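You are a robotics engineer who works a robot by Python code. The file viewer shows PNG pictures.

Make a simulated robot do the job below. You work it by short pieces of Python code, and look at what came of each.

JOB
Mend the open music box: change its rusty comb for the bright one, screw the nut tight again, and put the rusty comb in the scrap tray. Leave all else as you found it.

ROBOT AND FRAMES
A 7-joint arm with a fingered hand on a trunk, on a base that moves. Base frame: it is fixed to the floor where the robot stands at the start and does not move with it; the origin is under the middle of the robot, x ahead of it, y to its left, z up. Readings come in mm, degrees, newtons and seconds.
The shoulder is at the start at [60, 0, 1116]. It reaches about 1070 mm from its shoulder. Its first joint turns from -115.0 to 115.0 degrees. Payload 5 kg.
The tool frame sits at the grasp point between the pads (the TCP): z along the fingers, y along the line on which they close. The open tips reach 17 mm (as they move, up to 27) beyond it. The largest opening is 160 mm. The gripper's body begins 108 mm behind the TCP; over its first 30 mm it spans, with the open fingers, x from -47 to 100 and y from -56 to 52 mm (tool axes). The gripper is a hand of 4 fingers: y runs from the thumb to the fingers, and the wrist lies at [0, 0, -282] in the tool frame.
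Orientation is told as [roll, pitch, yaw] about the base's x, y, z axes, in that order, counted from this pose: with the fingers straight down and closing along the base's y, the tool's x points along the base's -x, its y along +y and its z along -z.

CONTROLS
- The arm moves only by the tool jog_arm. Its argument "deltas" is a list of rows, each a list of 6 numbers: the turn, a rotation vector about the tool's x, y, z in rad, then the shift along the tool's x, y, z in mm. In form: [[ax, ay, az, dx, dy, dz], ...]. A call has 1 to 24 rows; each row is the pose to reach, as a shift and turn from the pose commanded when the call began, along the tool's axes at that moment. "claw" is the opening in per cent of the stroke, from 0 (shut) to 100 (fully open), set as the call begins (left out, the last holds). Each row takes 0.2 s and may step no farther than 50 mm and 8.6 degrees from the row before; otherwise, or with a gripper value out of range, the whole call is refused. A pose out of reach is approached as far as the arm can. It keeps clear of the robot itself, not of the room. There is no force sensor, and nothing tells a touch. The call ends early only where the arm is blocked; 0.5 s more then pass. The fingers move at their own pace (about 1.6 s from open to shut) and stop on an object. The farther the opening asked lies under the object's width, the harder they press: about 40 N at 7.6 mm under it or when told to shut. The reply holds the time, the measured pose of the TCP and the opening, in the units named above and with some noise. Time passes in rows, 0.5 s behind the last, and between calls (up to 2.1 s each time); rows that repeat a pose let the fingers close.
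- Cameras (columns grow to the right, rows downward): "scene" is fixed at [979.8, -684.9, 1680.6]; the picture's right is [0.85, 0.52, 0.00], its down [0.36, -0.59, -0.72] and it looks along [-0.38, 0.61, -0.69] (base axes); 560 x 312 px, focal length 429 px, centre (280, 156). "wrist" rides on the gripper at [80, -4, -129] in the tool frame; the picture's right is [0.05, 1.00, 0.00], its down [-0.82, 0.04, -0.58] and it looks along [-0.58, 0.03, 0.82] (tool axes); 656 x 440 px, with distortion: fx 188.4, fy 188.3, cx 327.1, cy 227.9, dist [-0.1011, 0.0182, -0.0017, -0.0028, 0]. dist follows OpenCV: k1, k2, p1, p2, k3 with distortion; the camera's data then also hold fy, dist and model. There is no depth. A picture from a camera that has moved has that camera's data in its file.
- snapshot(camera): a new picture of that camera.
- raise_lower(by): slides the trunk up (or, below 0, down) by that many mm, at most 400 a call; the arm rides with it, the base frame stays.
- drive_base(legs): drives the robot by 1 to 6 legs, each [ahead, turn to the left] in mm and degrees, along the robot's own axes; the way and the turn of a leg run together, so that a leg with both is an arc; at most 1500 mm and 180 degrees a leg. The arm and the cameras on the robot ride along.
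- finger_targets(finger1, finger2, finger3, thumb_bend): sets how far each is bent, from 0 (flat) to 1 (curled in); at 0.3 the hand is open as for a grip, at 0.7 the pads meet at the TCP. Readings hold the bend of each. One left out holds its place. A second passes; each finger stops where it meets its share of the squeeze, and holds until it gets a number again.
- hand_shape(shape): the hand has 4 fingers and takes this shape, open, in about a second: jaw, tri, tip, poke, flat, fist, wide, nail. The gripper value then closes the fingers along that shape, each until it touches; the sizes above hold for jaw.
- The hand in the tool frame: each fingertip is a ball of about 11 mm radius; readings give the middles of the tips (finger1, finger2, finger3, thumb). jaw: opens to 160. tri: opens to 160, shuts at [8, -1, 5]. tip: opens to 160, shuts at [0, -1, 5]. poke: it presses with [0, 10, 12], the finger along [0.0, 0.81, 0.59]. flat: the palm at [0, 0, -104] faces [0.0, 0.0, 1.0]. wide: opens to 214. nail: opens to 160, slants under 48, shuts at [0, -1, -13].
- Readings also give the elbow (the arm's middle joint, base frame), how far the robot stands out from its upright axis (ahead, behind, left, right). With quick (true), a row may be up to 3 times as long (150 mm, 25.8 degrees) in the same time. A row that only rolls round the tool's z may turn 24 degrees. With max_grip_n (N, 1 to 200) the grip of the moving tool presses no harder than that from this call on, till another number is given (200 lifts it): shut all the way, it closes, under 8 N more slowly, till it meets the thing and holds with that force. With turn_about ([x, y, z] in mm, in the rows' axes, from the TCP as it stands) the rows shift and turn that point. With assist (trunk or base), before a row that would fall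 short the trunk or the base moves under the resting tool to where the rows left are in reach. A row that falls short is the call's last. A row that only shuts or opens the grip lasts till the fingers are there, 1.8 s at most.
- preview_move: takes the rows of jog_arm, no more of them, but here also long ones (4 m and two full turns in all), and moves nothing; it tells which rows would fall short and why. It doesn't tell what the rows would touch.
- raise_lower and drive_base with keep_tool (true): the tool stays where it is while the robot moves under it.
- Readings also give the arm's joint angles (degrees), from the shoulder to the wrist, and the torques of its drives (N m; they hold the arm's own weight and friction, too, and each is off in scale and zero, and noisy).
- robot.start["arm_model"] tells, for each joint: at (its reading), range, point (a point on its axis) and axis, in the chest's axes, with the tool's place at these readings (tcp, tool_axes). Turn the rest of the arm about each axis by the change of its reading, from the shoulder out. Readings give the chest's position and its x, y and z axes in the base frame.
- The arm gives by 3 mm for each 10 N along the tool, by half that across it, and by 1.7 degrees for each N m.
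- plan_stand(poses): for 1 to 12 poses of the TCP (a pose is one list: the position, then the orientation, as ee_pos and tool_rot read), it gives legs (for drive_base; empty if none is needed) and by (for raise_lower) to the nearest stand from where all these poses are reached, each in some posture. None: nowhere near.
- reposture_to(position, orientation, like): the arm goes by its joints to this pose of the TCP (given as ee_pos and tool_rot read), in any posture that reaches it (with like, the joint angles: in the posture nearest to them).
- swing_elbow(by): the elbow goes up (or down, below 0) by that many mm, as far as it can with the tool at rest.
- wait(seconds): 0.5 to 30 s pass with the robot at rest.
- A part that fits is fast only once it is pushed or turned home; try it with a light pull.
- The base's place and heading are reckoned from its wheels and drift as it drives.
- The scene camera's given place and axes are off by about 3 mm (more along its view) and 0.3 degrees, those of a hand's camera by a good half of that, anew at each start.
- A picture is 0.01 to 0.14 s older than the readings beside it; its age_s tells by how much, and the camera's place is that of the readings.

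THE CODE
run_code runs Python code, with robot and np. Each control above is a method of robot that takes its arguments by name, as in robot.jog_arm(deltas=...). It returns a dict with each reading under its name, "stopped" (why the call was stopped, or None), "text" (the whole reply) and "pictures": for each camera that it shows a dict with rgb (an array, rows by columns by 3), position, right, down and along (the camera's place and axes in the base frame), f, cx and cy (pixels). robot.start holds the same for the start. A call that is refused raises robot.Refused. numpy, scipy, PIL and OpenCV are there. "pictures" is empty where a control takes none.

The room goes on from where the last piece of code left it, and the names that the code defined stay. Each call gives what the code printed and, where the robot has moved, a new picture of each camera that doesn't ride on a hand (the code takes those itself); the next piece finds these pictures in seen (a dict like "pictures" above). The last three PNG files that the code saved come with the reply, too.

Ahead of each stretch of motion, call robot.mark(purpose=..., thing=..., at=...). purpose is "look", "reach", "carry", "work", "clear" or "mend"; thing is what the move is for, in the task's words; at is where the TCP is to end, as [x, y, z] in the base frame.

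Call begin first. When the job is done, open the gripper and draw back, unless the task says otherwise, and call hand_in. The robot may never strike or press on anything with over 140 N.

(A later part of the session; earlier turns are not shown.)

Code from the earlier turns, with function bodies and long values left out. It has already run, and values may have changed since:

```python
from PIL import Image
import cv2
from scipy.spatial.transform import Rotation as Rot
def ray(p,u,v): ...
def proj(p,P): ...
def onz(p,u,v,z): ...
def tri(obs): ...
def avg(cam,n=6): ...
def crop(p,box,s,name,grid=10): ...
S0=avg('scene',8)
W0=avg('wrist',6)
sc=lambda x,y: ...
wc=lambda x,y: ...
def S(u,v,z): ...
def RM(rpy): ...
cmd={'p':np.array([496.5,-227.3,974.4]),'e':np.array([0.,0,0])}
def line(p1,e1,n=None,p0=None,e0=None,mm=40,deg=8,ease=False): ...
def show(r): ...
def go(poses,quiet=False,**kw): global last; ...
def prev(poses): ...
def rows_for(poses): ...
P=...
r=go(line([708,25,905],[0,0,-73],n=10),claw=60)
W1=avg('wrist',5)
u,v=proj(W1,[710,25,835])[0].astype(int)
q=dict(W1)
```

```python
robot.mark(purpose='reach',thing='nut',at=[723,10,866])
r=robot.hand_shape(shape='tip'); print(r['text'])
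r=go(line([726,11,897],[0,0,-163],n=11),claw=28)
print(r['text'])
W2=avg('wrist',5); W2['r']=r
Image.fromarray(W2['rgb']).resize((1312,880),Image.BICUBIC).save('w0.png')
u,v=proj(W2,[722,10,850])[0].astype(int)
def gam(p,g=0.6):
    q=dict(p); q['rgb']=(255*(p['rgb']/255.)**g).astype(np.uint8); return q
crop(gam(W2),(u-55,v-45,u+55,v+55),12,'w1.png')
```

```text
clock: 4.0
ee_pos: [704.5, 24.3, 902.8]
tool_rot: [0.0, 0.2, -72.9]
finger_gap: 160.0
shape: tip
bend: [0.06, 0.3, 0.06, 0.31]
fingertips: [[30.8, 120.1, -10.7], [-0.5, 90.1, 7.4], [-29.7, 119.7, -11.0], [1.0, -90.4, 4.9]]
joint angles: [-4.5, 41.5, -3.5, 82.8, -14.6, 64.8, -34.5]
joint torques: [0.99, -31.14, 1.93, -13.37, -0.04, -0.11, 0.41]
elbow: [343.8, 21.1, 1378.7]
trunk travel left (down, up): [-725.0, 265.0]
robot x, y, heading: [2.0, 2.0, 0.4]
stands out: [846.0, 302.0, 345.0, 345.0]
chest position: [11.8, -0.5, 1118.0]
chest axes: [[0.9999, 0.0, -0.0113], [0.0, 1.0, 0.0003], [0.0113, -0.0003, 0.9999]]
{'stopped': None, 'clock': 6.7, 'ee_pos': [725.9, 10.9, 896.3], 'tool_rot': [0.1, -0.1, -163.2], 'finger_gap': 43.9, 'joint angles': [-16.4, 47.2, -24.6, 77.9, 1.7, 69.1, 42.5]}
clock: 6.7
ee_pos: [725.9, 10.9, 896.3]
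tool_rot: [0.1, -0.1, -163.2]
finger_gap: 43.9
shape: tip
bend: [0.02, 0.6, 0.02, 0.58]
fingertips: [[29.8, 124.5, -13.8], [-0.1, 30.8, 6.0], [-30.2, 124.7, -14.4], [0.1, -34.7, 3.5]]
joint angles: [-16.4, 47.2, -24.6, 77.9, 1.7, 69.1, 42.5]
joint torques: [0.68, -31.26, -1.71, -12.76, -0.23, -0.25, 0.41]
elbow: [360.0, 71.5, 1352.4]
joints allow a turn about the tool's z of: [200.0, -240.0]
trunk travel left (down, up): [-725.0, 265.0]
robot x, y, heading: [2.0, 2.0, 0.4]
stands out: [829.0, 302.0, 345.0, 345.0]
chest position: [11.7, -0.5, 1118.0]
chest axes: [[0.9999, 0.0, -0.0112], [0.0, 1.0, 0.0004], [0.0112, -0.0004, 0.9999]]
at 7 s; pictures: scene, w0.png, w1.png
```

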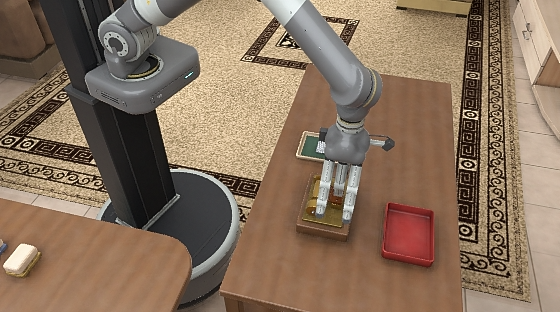

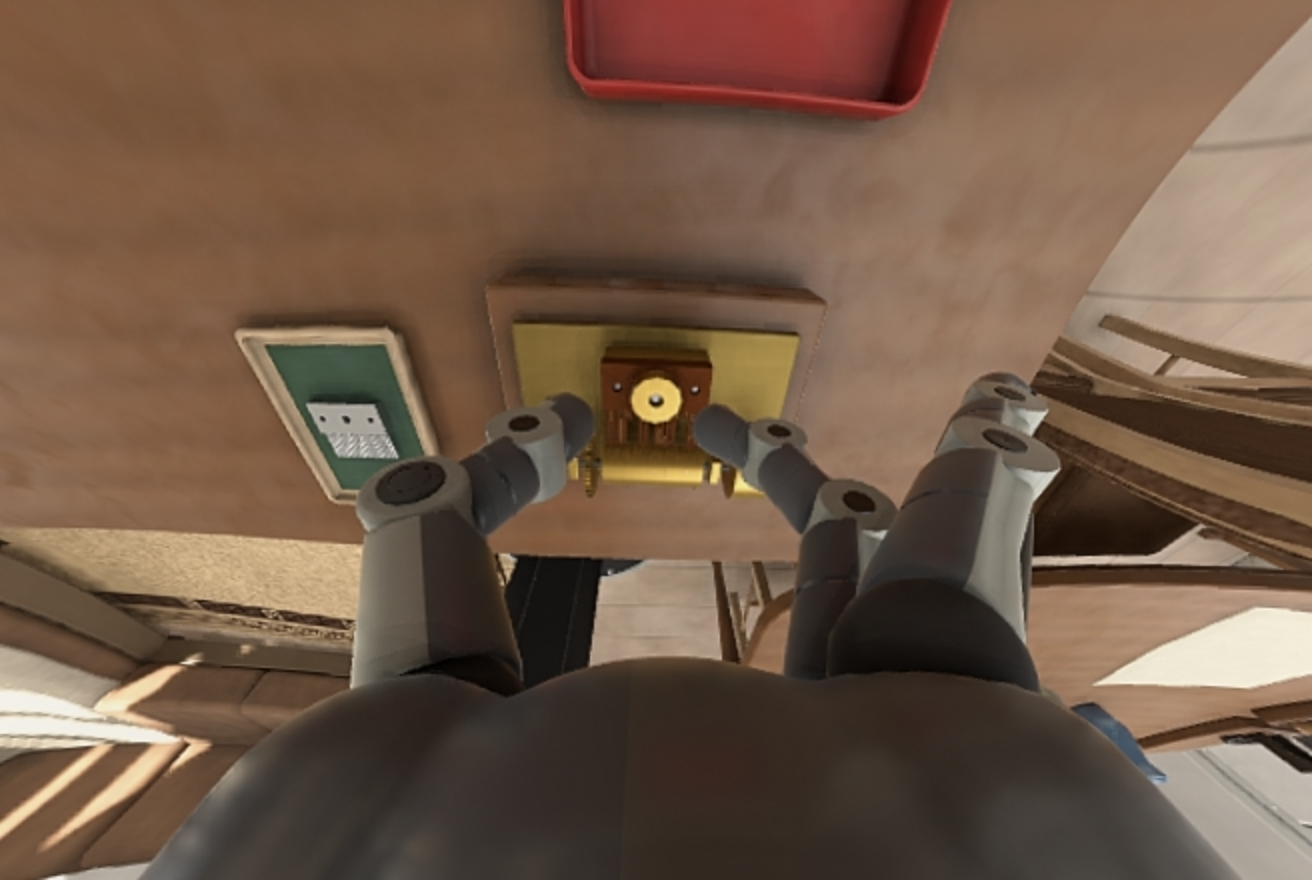

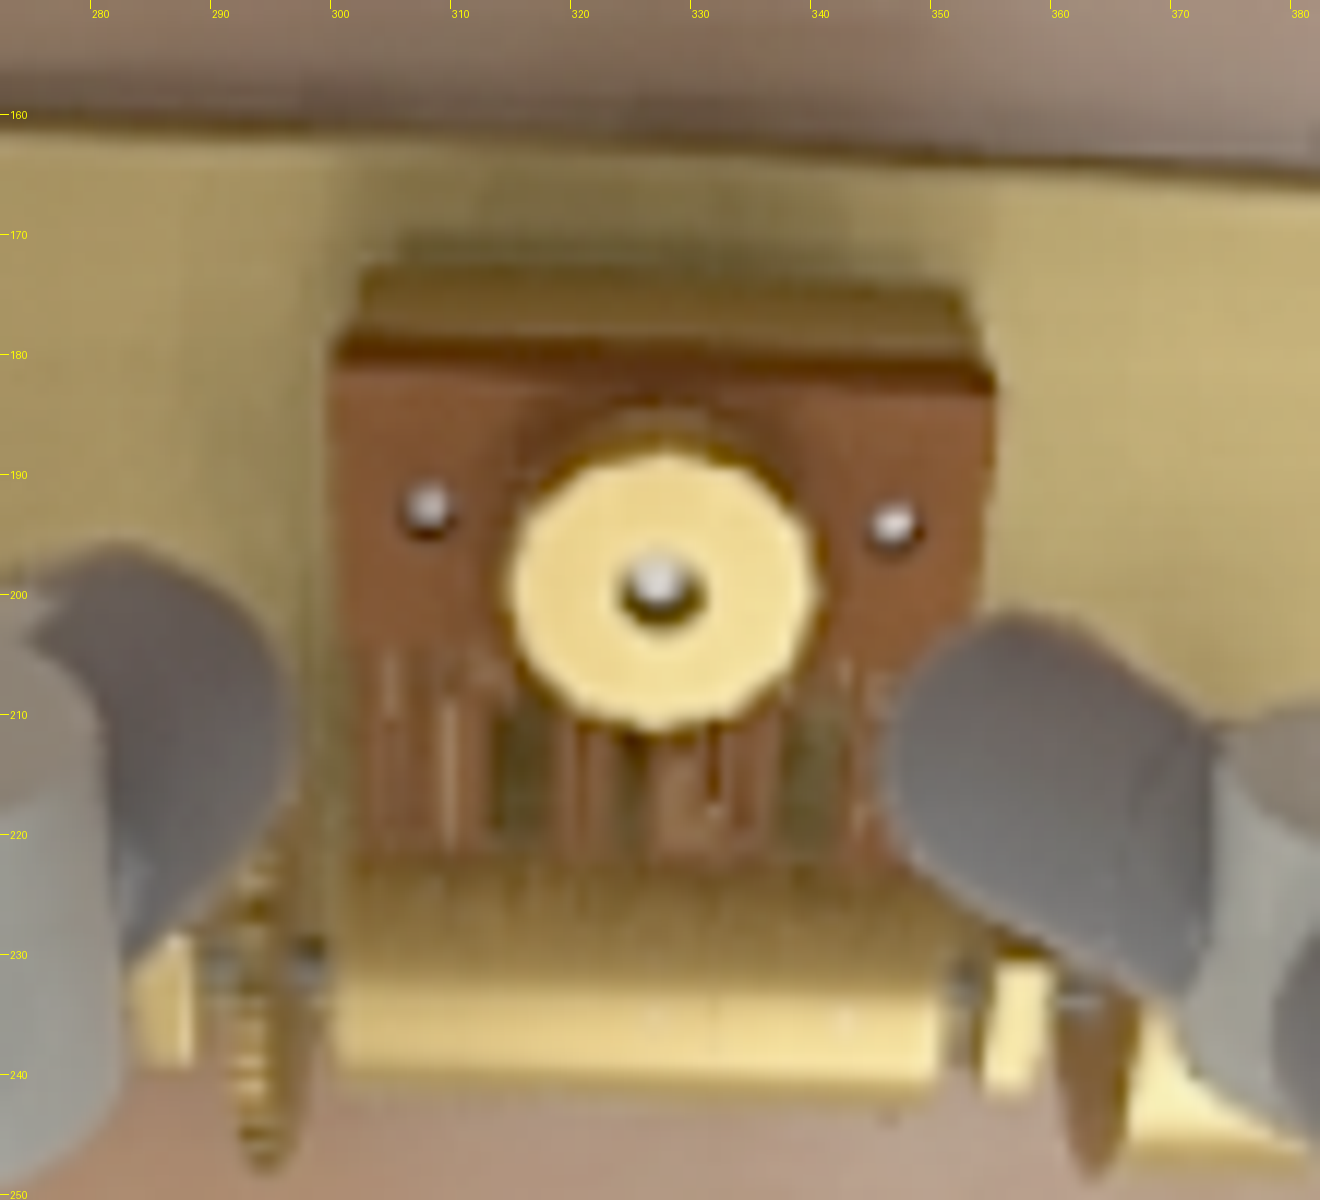

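```python
print('nut',tri([(W1,336.2,212.4),(W2,327.6,199.8)]))
print('c1',tri([(W1,349.7,183.3),(W2,299.8,180.8)]),'c2',tri([(W1,344.5,227.2),(W2,355.6,183.5)]),'pin',tri([(W1,337,189.7),(W2,308.2,192.8)]))
r=go(line([724,11,884],[0,0,-270],n=13))
print(r['text'])
W3=avg('wrist',5); W3['r']=r
Image.fromarray(W3['rgb']).resize((1312,880),Image.BICUBIC).save('w0.png')
u,v=proj(W3,[722,10,850])[0].astype(int)
crop(gam(W3),(u-55,v-45,u+55,v+55),12,'w1.png')
```

```text
nut (array([722.2,  10.1, 859.5]), [1.3, 1.3])
c1 (array([726.1,  40.6, 845.9]), [1.7, 1.7]) c2 (array([742.5, -12.7, 846. ]), [1.4, 1.4]) pin (array([716.3,  29.1, 845.6]), [1.5, 1.5])
{'stopped': None, 'clock': 9.8, 'ee_pos': [723.0, 11.1, 881.4], 'tool_rot': [0.2, 0.0, 89.9], 'finger_gap': 44.8, 'joint angles': [-30.8, 56.8, -50.8, 78.6, 23.9, 77.1, 132.4]}
clock: 9.8
ee_pos: [723.0, 11.1, 881.4]
tool_rot: [0.2, 0.0, 89.9]
finger_gap: 44.8
shape: tip
bend: [0.02, 0.59, 0.02, 0.59]
fingertips: [[30.6, 122.5, -13.4], [-0.2, 32.2, 6.0], [-30.6, 121.9, -12.6], [0.1, -34.7, 3.5]]
joint angles: [-30.8, 56.8, -50.8, 78.6, 23.9, 77.1, 132.4]
joint torques: [1.2, -30.36, -5.69, -10.72, -0.2, 0.09, 0.42]
elbow: [366.3, 149.2, 1305.9]
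joints allow a turn about the tool's z of: [90.0, -350.0]
trunk travel left (down, up): [-725.0, 265.0]
robot x, y, heading: [2.0, 2.0, 0.4]
stands out: [809.0, 302.0, 345.0, 345.0]
chest position: [13.4, -0.4, 1118.2]
chest axes: [[0.9999, 0.0, -0.0115], [0.0, 1.0, 0.0002], [0.0115, -0.0002, 0.9999]]
at 10 s; pictures: scene, w0.png, w1.png
```

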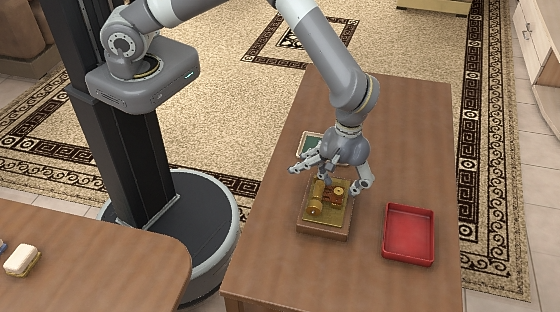

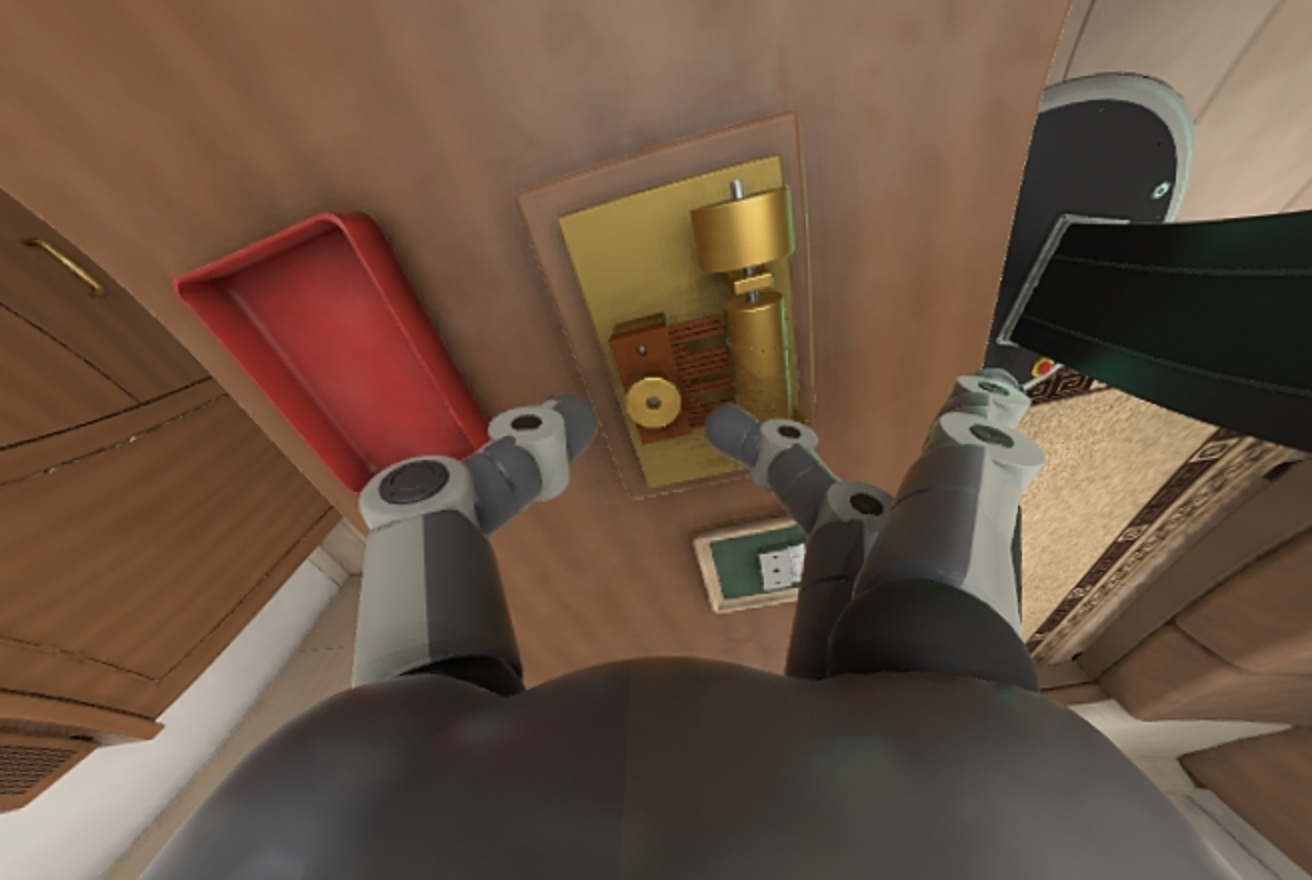

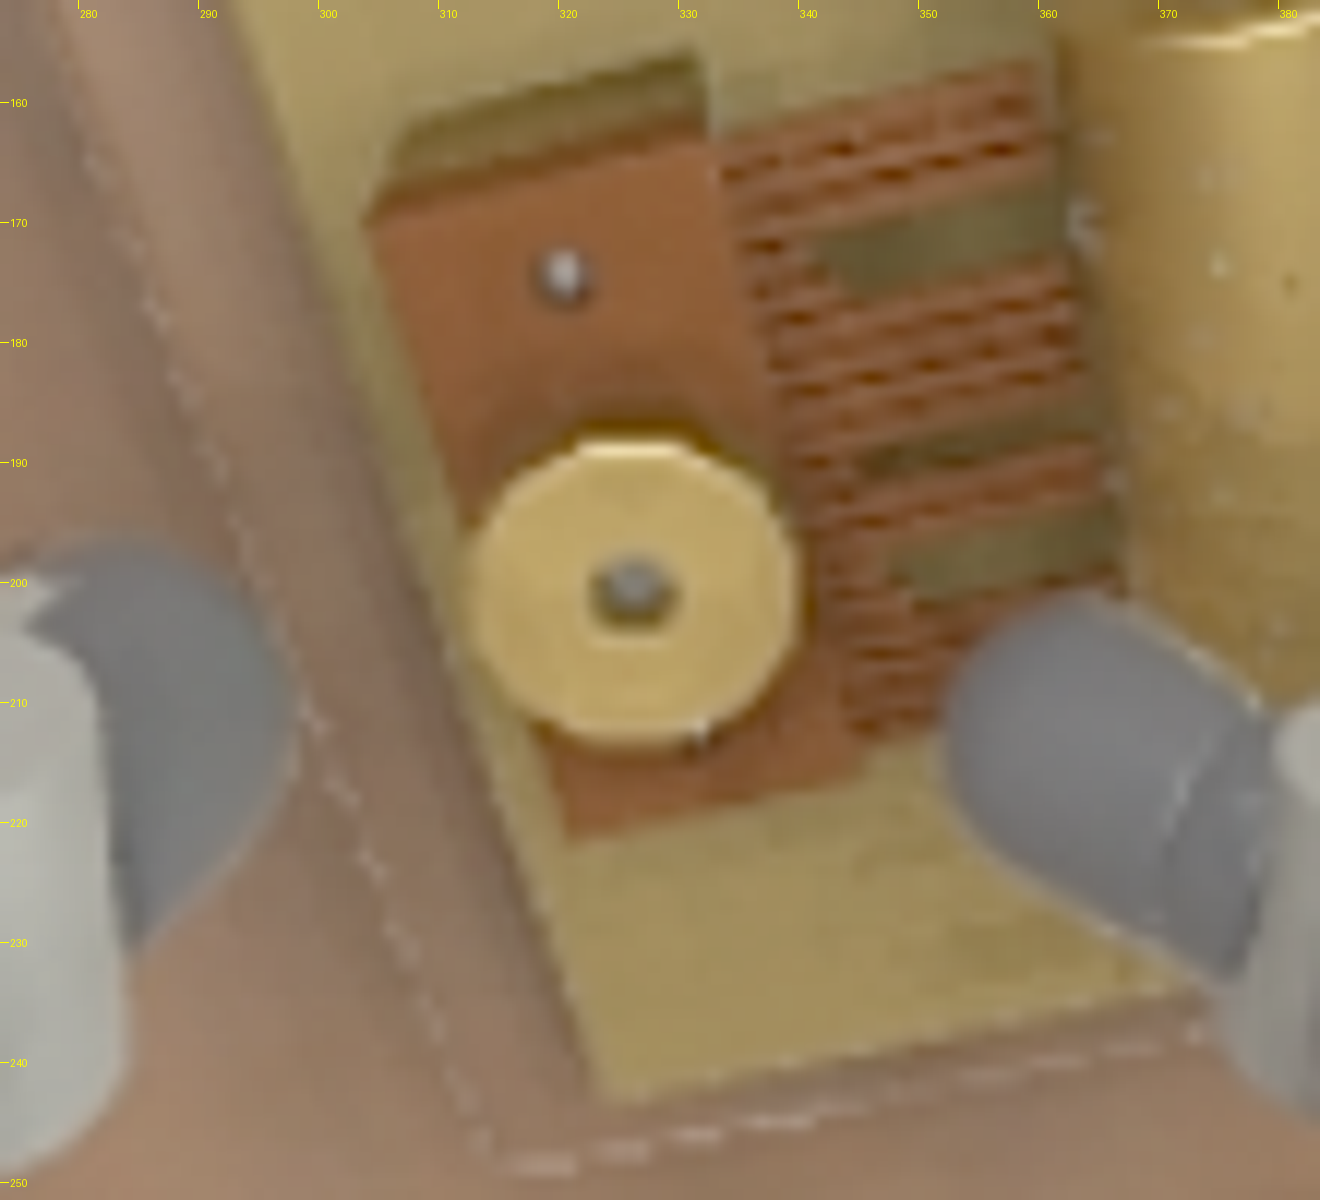

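```python
def tiles(items,name,h=14,s=10,cols=5):
    from PIL import ImageDraw
    n=len(items); rows=(n+cols-1)//cols; T=2*h*s
    out=Image.new('RGB',(cols*(T+4),rows*(T+4)))
    for i,(p,u,v,lab) in enumerate(items):
        u0,v0=int(round(u))-h,int(round(v))-h
        im=Image.fromarray(gam(p,0.75)['rgb']).crop((u0,v0,u0+2*h,v0+2*h)).resize((T,T),Image.BICUBIC)
        d=ImageDraw.Draw(im); x,y=(u-u0+.5)*s,(v-v0+.5)*s
        for a,b in ((1,0),(-1,0),(0,1),(0,-1)): d.line([x+a*3,y+b*3,x+a*12,y+b*12],fill=(0,255,255))
        d.text((2,2),f'{lab} {u:.1f},{v:.1f}',fill=(255,255,255))
        out.paste(im,((i%cols)*(T+4),(i//cols)*(T+4)))
    out.save(name)
def subc(p,u,v,w=3):
    g=cv2.cvtColor(p['rgb'],cv2.COLOR_RGB2LAB).astype(np.float32)
    g=g[...,2]*2+g[...,0]*0.3-g[...,1]
    c=cv2.cornerSubPix(np.ascontiguousarray(g),np.array([[[u,v]]],np.float32),(w,w),(-1,-1),(3,40,0.01))
    return float(c[0,0,0]),float(c[0,0,1])
V={'W0':W0,'W1':W1,'W2':W2,'W3':W3,'S0':S0}
obs={
'nut':{'W1':(336.2,212.4),'W2':(327.6,199.8),'W3':(326.2,200.9),'S0':(338.2,190.3)},
'c1':{'W1':(349.7,183.3),'W2':(299.8,180.8),'W3':(320.7,221.8)},
'c2':{'W1':(344.5,227.2),'W2':(355.6,183.5),'W3':(303.8,169.8)},
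'c3':{'W1':(323,227),'W3':(332.7,162.8)},
'c4':{'W1':(325,182.5),'W3':(346,216)},
'pA':{'W1':(337,189.7),'W2':(308.2,192.8)},
'pB':{'W2':(346.8,194.3),'W3':(320.4,174.4)},
'pl1':{'W1':(362.8,126.5),'W2':(256,161),'W3':(323.6,243.5),'S0':(350,181)},
'pl2':{'W1':(347,245),'W2':(399,166.8),'W3':(279,108.5),'S0':(341.5,226)},
'pl3':{'W3':(389,77.3),'S0':(301.5,218.5)},
'hole':{'W0':(521.7,221.3),'W2':(173,209.5),'W3':(387.5,284.8),'S0':(328.6,146.7)},
'b1':{'W0':(508,229.2),'W2':(187.7,202),'W3':(379,276),'S0':(331.6,153.6)},
'b2':{'W0':(531.5,223.3),'W2':(152.5,200.7),'W3':(381.8,295.5),'S0':(334.6,141.5)},
}
it=[(V[c],*uv,k+' '+c) for k,o in obs.items() for c,uv in o.items() if c!='S0']
tiles(it[:20],'t0.png'); tiles(it[20:],'t1.png')
```

```text
at 10 s; pictures: t0.png, t1.png
```

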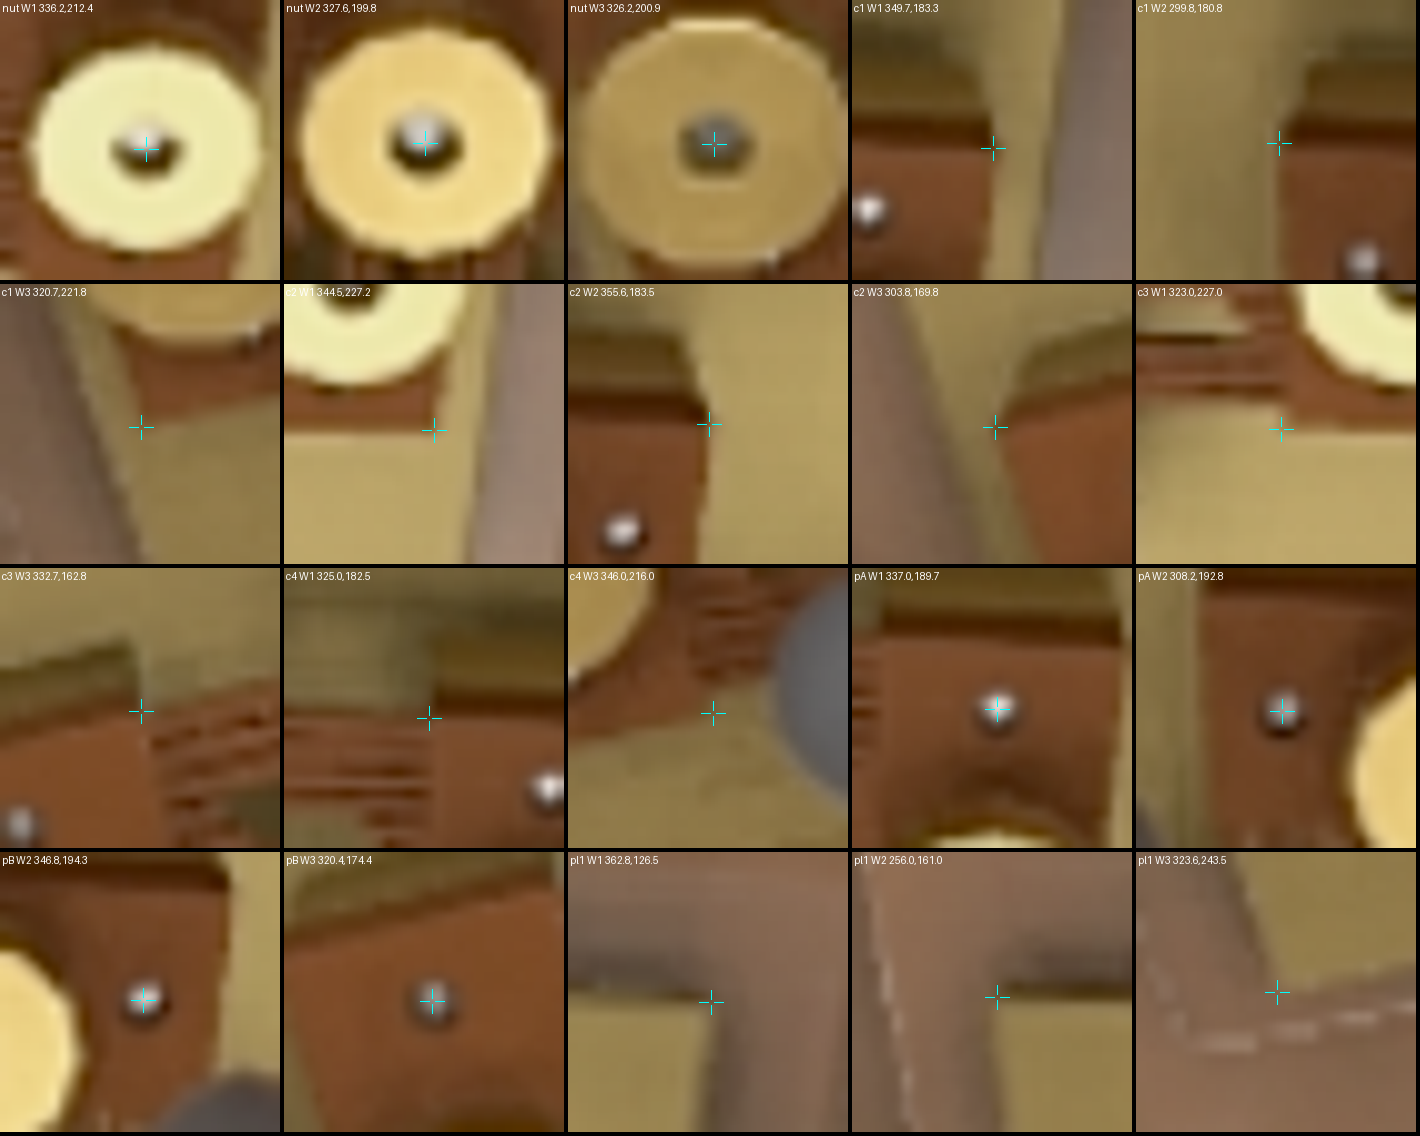

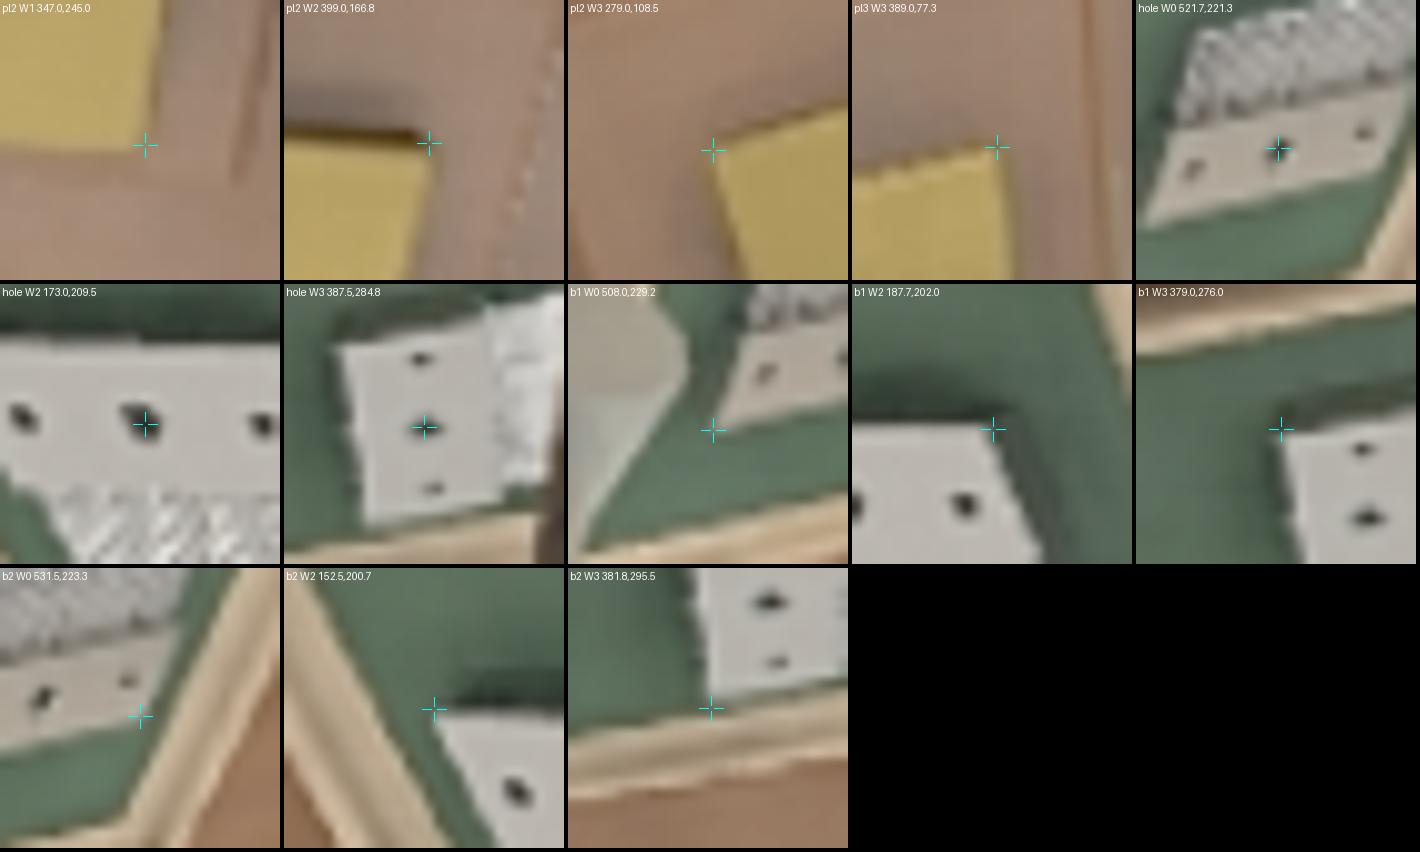

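```python
from scipy.optimize import least_squares
obs['pl1']['W2']=(256,161.4); obs['pl2']['W1']=(347,245.4); obs['pl2']['W2']=(399.3,167.3); obs['pl3']['W3']=(389,77)
obs['b1']['W2']=(187.3,201.5); obs['b1']['W3']=(379,276.5); obs['b2']['W2']=(152.2,200.8); obs['b2']['W3']=(381.6,294.7); obs['hole']['W2']=(172.7,209.4)
def corr(p,x):
    C=np.stack([p['right'],p['down'],p['along']],1); q=dict(p)
    q['position']=p['position']+C@x[:3]; C2=C@Rot.from_rotvec(np.radians(x[3:6])).as_matrix()
    q['right'],q['down'],q['along']=C2.T; return q
def BA(obs,V,extra=None):
    names=list(obs); ws=[k for k in V if k[0]=='W']
    P0=np.array([tri([(V[c],*uv) for c,uv in obs[k].items()])[0] for k in names])
    def unpack(x):
        cams={k:corr(V[k],x[:6]+x[12+6*i:18+6*i]) for i,k in enumerate(ws)}; cams['S0']=corr(V['S0'],x[6:12])
        return cams,x[12+6*len(ws):].reshape(-1,3)
    def f(x):
        cams,P=unpack(x); r=[x[:3]/1.8,x[3:6]/0.2,x[6:9]/3,x[9:12]/0.3]
        for i in range(len(ws)): r+=[x[12+6*i:15+6*i]/0.25,x[15+6*i:18+6*i]/0.06]
        for k,X in zip(names,P):
            for c,uv in obs[k].items(): r.append((proj(cams[c],X)[0]-uv)/(0.5 if c=='S0' else 0.3))
        if extra: r.append(extra(x[:6]))
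        return np.concatenate(r)
    s=least_squares(f,np.r_[np.zeros(12+6*len(ws)),P0.ravel()],loss='soft_l1')
    cams,P=unpack(s.x); sd=np.sqrt(np.diag(np.linalg.inv(s.jac.T@s.jac)))
    print('cost',s.cost,'wrist',s.x[:6],sd[:6],'scene',s.x[6:12])
    for i,k in enumerate(ws): print(k,s.x[12+6*i:18+6*i])
    for j,(k,X) in enumerate(zip(names,P)): print(k,X,sd[12+6*len(ws):][3*j:3*j+3],{c:np.round(proj(cams[c],X)[0]-uv,1).tolist() for c,uv in obs[k].items()})
    return s.x[:6],s.x[6:12],dict(zip(names,P))
xw,xs,PT=BA(obs,V)
def tool2w(r,q): return np.array(r['ee_pos'])+RM(r['tool_rot'])@np.array(q,float)
def overlay(p,box,s,name,curves,g=0.7):
    from PIL import ImageDraw
    im=crop(gam(p,g),box,s,name); d=ImageDraw.Draw(im)
    for c,col in curves:
        uv=(proj(p,c)-np.array(box[:2])+.5)*s
        if len(uv)>1: d.line([tuple(x) for x in uv],fill=col)
        else: d.ellipse([uv[0,0]-2,uv[0,1]-2,uv[0,0]+2,uv[0,1]+2],fill=col)
    im.save(name)
def ball(p,c,r):
    d=c-p['position']; d/=np.linalg.norm(d); a=np.cross(d,[0,0,1]); a/=np.linalg.norm(a); b=np.cross(d,a)
    t=np.linspace(0,2*np.pi,60)[:,None]; return c+r*(a*np.cos(t)+b*np.sin(t))
def circ(c,r):
    t=np.linspace(0,2*np.pi,60); return np.array(c)+r*np.stack([np.cos(t),np.sin(t),0*t],1)
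q=corr(W3,xw); r=W3['r']
overlay(q,(260,170,390,245),11,'w1.png',[(ball(q,tool2w(r,r['fingertips'][1]),11),'cyan'),(ball(q,tool2w(r,r['fingertips'][3]),11),'cyan'),(circ(PT['nut'],12),'red')])
```

```text
cost 14.348897346219522 wrist [ 1.9   1.2   0.51  0.03 -0.01 -0.1 ] [0.35 1.36 1.66 0.16 0.08 0.15] scene [-0.21 -0.3   1.08 -0.08 -0.13 -0.13]
W0 [-0.01 -0.06  0.    0.02 -0.   -0.02]
W1 [-0.   -0.06  0.03  0.01 -0.01  0.01]
W2 [ 0.1   0.02  0.01 -0.    0.03 -0.  ]
W3 [-0.06  0.13 -0.04 -0.03 -0.02  0.01]
nut [723.28   9.16 861.26] [0.27 0.29 2.36] {'W1': [-0.1, -0.0], 'W2': [0.1, -0.1], 'W3': [-0.0, 0.0], 'S0': [0.0, -0.2]}
c1 [727.28  39.65 848.44] [0.33 0.37 2.42] {'W1': [0.4, -0.1], 'W2': [0.0, 0.2], 'W3': [0.1, -0.1]}
c2 [743.67 -13.28 848.14] [0.36 0.36 2.44] {'W1': [0.1, 0.0], 'W2': [0.2, -0.1], 'W3': [0.3, 0.1]}
c3 [719.25 -21.11 849.32] [0.3  0.39 2.46] {'W1': [0.0, 0.0], 'W3': [0.0, -0.0]}
c4 [702.48  31.35 848.69] [0.41 0.37 2.42] {'W1': [-0.3, -0.0], 'W3': [-0.3, 0.0]}
pA [717.48  28.1  847.71] [0.35 0.38 2.5 ] {'W1': [0.1, -0.1], 'W2': [0.1, 0.1]}
pB [729.33  -9.69 847.4 ] [0.32 0.35 2.47] {'W2': [0.0, -0.0], 'W3': [0.0, 0.0]}
pl1 [721.9   91.38 820.81] [0.43 0.68 2.58] {'W1': [0.0, 0.3], 'W2': [-0.4, -0.3], 'W3': [0.5, -0.2], 'S0': [-0.2, -0.5]}
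pl2 [768.98 -58.76 820.78] [0.55 0.58 2.59] {'W1': [-0.2, -0.1], 'W2': [-0.2, 0.1], 'W3': [-1.2, -0.0], 'S0': [-0.3, -0.1]}
pl3 [675.32 -88.29 817.8 ] [0.92 0.75 3.52] {'W3': [0.1, 0.0], 'S0': [0.7, 0.3]}
hole [598.53 211.46 791.44] [1.18 1.31 2.62] {'W0': [0.1, -0.0], 'W2': [0.2, -0.1], 'W3': [0.0, 0.2], 'S0': [0.1, 0.1]}
b1 [620.53 187.84 791.81] [1.06 1.23 2.65] {'W0': [-0.3, -0.1], 'W2': [-0.1, 0.1], 'W3': [-0.1, 0.2], 'S0': [0.0, 0.3]}
b2 [602.66 242.66 790.82] [1.25 1.5  2.64] {'W0': [0.1, -0.0], 'W2': [0.0, 0.1], 'W3': [-0.2, 0.0], 'S0': [-0.1, 0.1]}
at 10 s; pictures: w1.png
```

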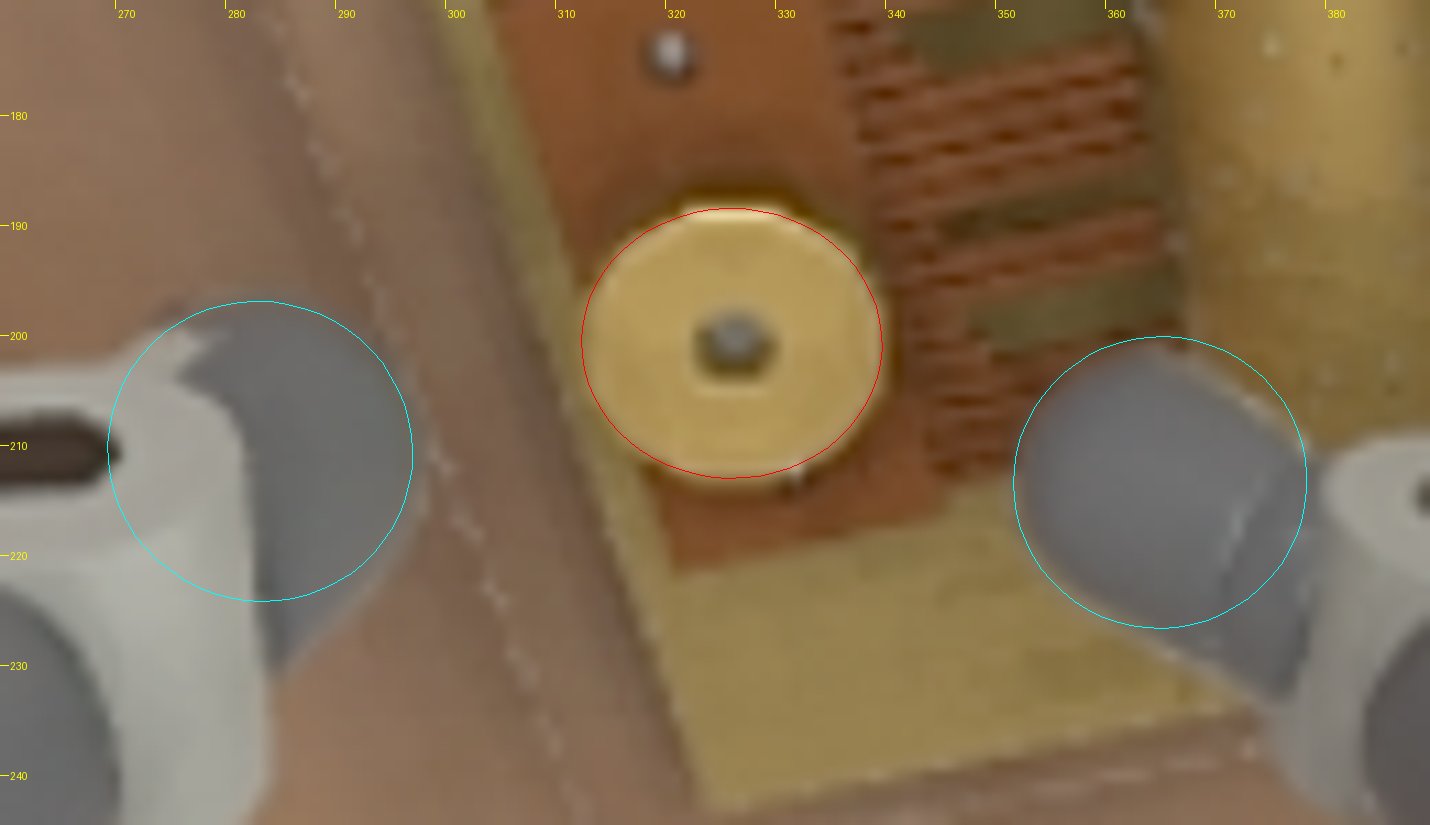

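```python
N=PT['nut'].copy()
dv=PT['c1']-PT['c2']; print('heading',np.degrees(np.arctan2(-dv[0],dv[1])),np.linalg.norm(dv)); dv=PT['pl1']-PT['pl2']; print(np.degrees(np.arctan2(-dv[0],dv[1])),np.linalg.norm(dv))
dv=PT['pA']-PT['pB']; print(np.degrees(np.arctan2(-dv[0],dv[1])),np.linalg.norm(dv),(PT['pA']+PT['pB'])/2)
dv=PT['b2']-PT['b1']; print(np.degrees(np.arctan2(-dv[0],dv[1])),np.linalg.norm(dv))
H=17.3
def BF(H): 
    h=np.radians(H); return np.array([[np.cos(h),-np.sin(h),0],[np.sin(h),np.cos(h),0],[0,0,1]])
def B(a,b,z): return np.array([N[0],N[1],0])+BF(H)@np.array([a,b,z])
def toB(P): return BF(H).T@(P-np.array([N[0],N[1],0]))
C1,C2,C3=[corr(x,xw) for x in (W1,W2,W3)]
print('axle',toB(tri([(C1,287.7,169.5),(C2,298.5,231)])[0]), toB(tri([(C2,353,232.5),(C3,376.5,149)])[0]))
print('gear',toB(tri([(C1,286.5,179.5),(C2,294,242)])[0]))
def yc(a,b,z,r):
    t=np.linspace(0,2*np.pi,60); return np.array([B(a+r*np.cos(x),b,z+r*np.sin(x)) for x in t])
cv=[(yc(-53,28,846,14),'cyan'),(yc(-53,-28,846,14),'cyan'),(yc(-53,35,846,21),'red'),(yc(-53,-47,846,20),'red'),(circ([N[0],N[1],856],12),'red'),(circ([N[0],N[1],848.3],7),'lime')]
overlay(C1,(255,150,365,265),10,'w1.png',cv); overlay(C3,(290,85,410,230),9,'w0.png',cv)
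```

```text
heading 17.201140120345485 55.41021415330072
17.412873958300803 157.3444528239013
17.416436196733375 39.60747592670081 [723.4    9.2  847.55]
18.060101178241855 57.66985575796924
axle [-53.41  34.58 839.4 ] [-50.08 -31.08 846.9 ]
gear [-48.83  35.15 867.1 ]
at 10 s; pictures: w1.png, w0.png
```

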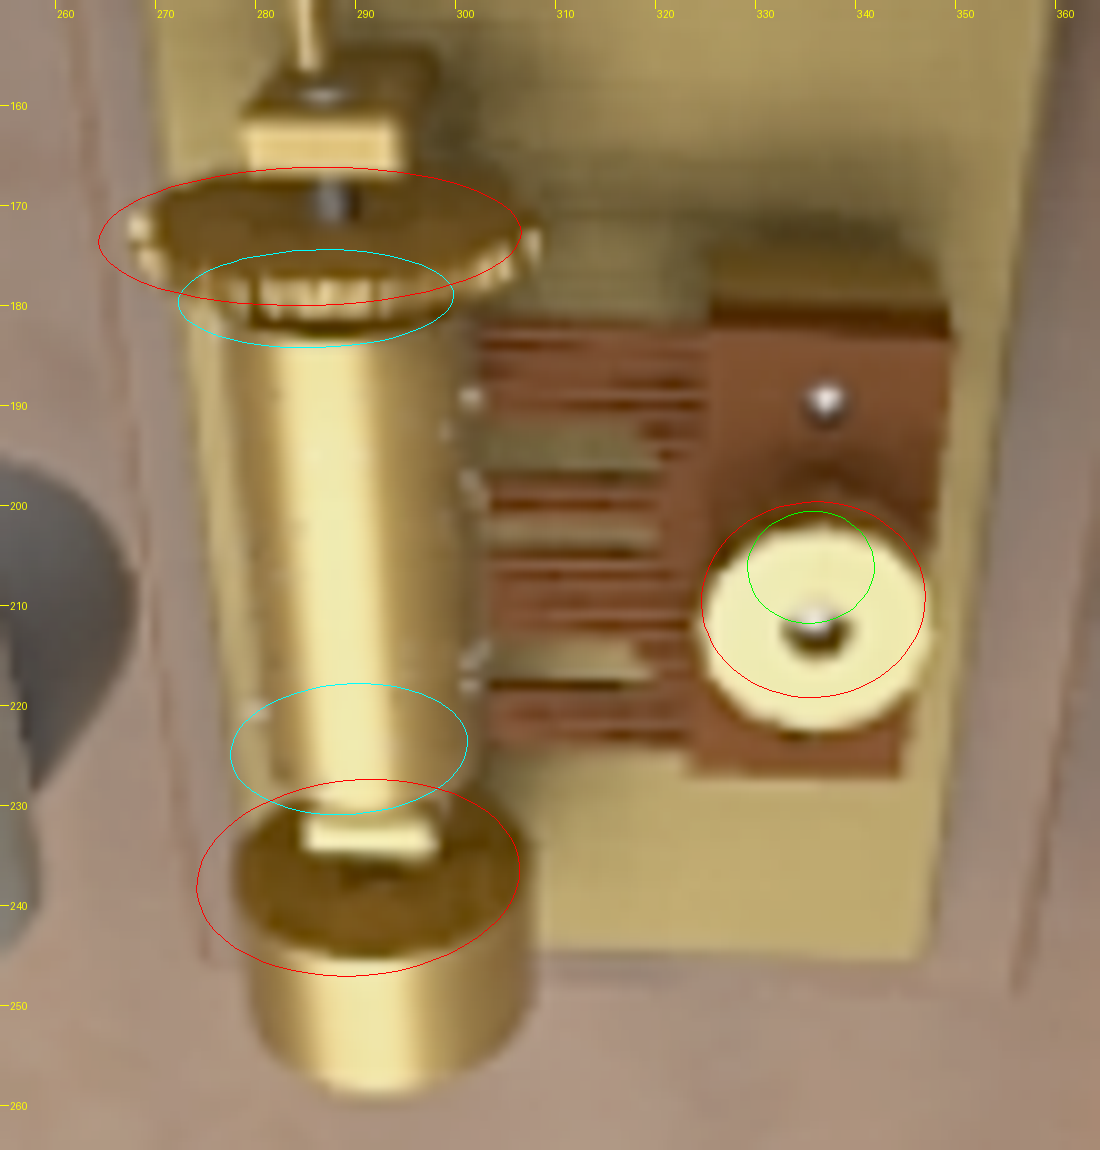

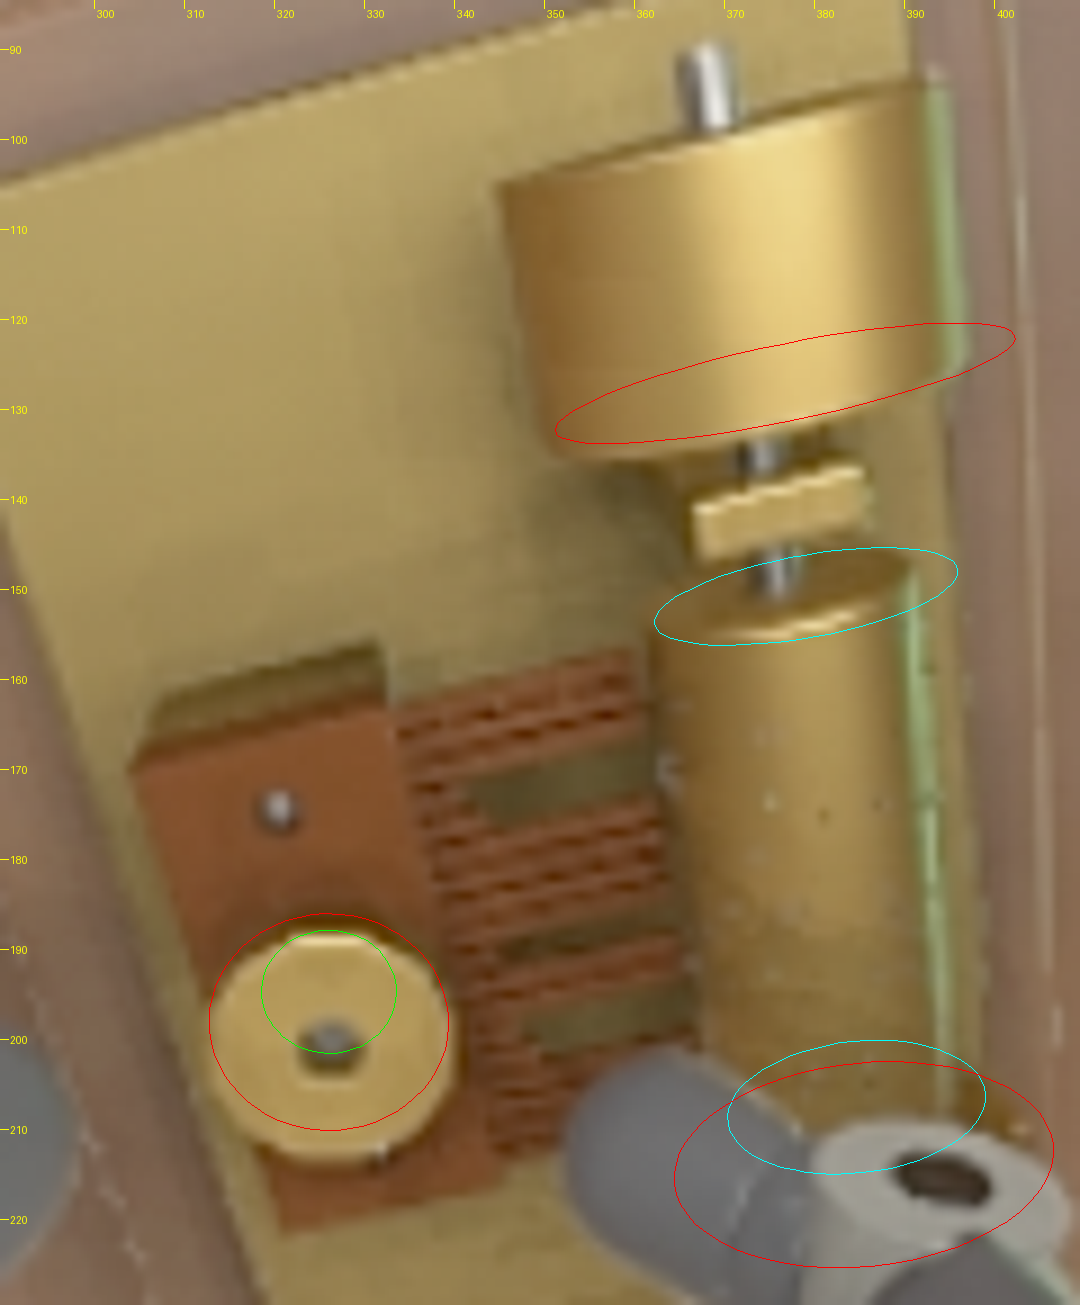

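```python
r=go(line([723.6,9.3,868.5],[0,0,-270],n=3),claw=21)
print(r['fingertips'],r['joint torques'])
def wv(name='w1.png',c=None,hw=65,hh=50,s=10,curves=[],n=4,g=0.7):
    p=avg('wrist',n); p['r']=last; q=corr(p,xw)
    u,v=proj(q,N if c is None else c)[0].astype(int)
    overlay(q,(u-hw,v-hh,u+hw,v+hh),s,name,curves,g); return p
W4=wv(curves=[(circ(N,12),'red')])
```

```text
{'stopped': None, 'clock': 10.9, 'ee_pos': [722.7, 9.5, 867.6], 'tool_rot': [0.2, -0.1, 90.2], 'finger_gap': 32.3, 'joint angles': [-30.3, 57.9, -50.2, 78.9, 25.1, 75.6, 132.2]}
[[30.1, 123.7, -14.3], [0.1, 25.3, 5.4], [-29.8, 124.1, -14.2], [0.2, -27.8, 4.9]] [0.59, -31.18, -6.03, -10.28, -0.09, 0.01, 0.41]
at 11 s; pictures: scene, w1.png
```

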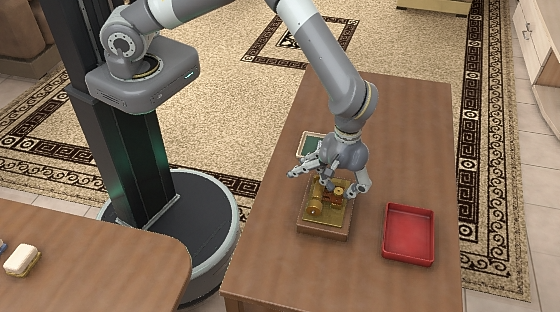

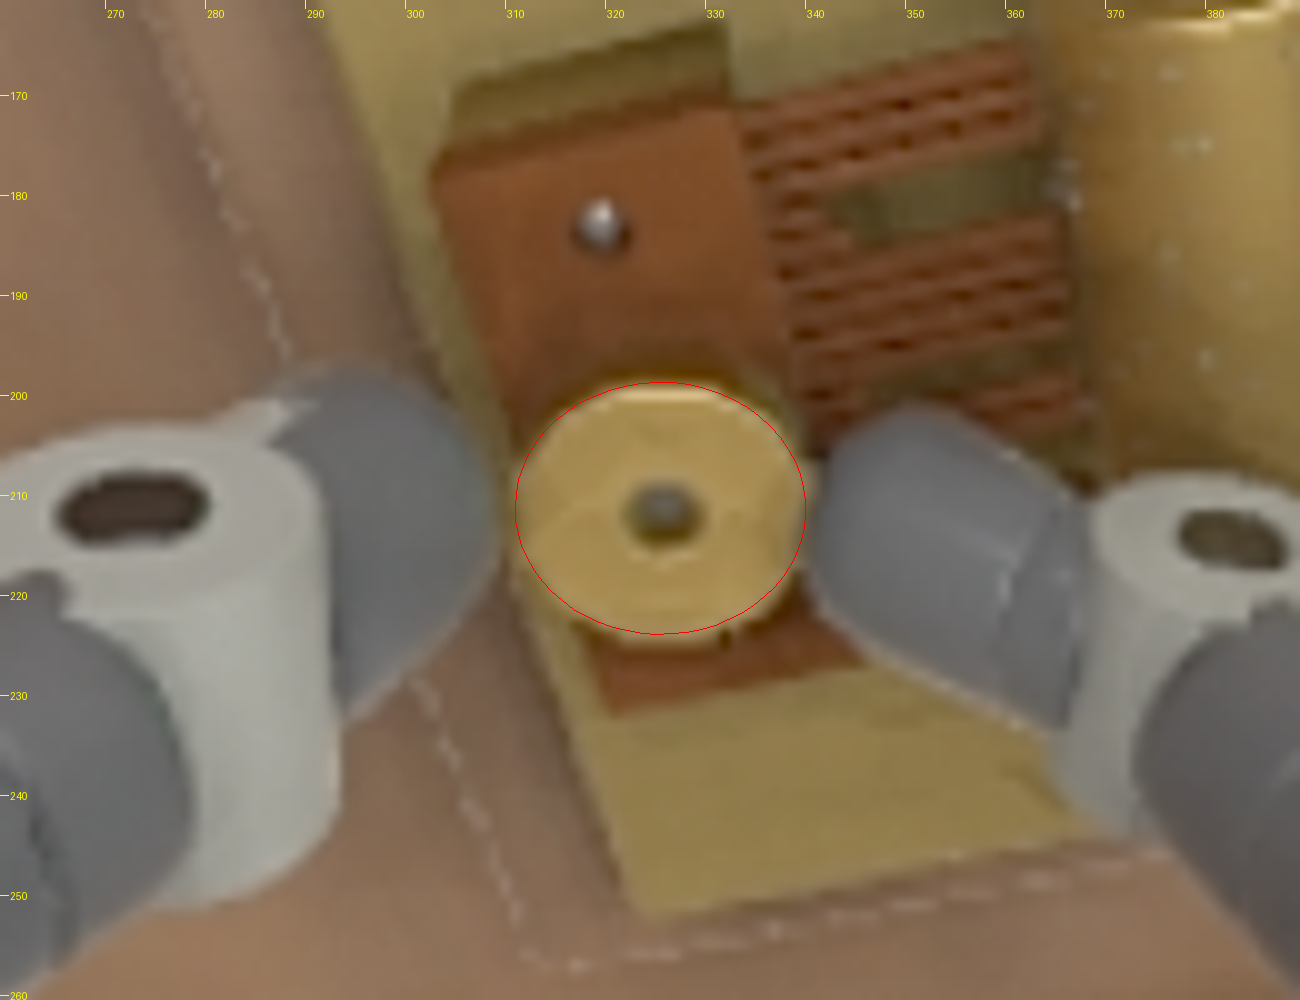

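```python
pp=[724.0,9.1,867.0]
r=go([(pp,[0,0,-270])]*3,claw=0,max_grip_n=15)
print(r['text'])
W5=wv(curves=[(circ(N,12),'red')])
```

```text
{'stopped': None, 'clock': 12.0, 'ee_pos': [724.3, 8.9, 866.2], 'tool_rot': [0.2, -0.1, 90.2], 'finger_gap': 20.2, 'joint angles': [-30.2, 58.0, -50.1, 78.8, 25.2, 75.6, 132.2]}
clock: 12.0
ee_pos: [724.3, 8.9, 866.2]
tool_rot: [0.2, -0.1, 90.2]
finger_gap: 20.2
shape: tip
bend: [0.06, 0.65, 0.05, 0.65]
fingertips: [[30.1, 120.1, -10.6], [-0.3, 19.9, 6.4], [-30.0, 120.2, -11.4], [0.2, -20.8, 4.2]]
joint angles: [-30.2, 58.0, -50.1, 78.8, 25.2, 75.6, 132.2]
joint torques: [0.6, -30.99, -6.07, -10.53, 0.03, -0.17, 0.45]
elbow: [370.6, 147.8, 1299.9]
joints allow a turn about the tool's z of: [90.0, -350.0]
trunk travel left (down, up): [-725.0, 265.0]
robot x, y, heading: [2.0, 2.0, 0.4]
stands out: [801.0, 302.0, 345.0, 345.0]
chest position: [13.3, -0.4, 1118.2]
chest axes: [[0.9999, 0.0, -0.0114], [0.0, 1.0, 0.0002], [0.0114, -0.0002, 0.9999]]
at 12 s; pictures: scene, w1.png
```

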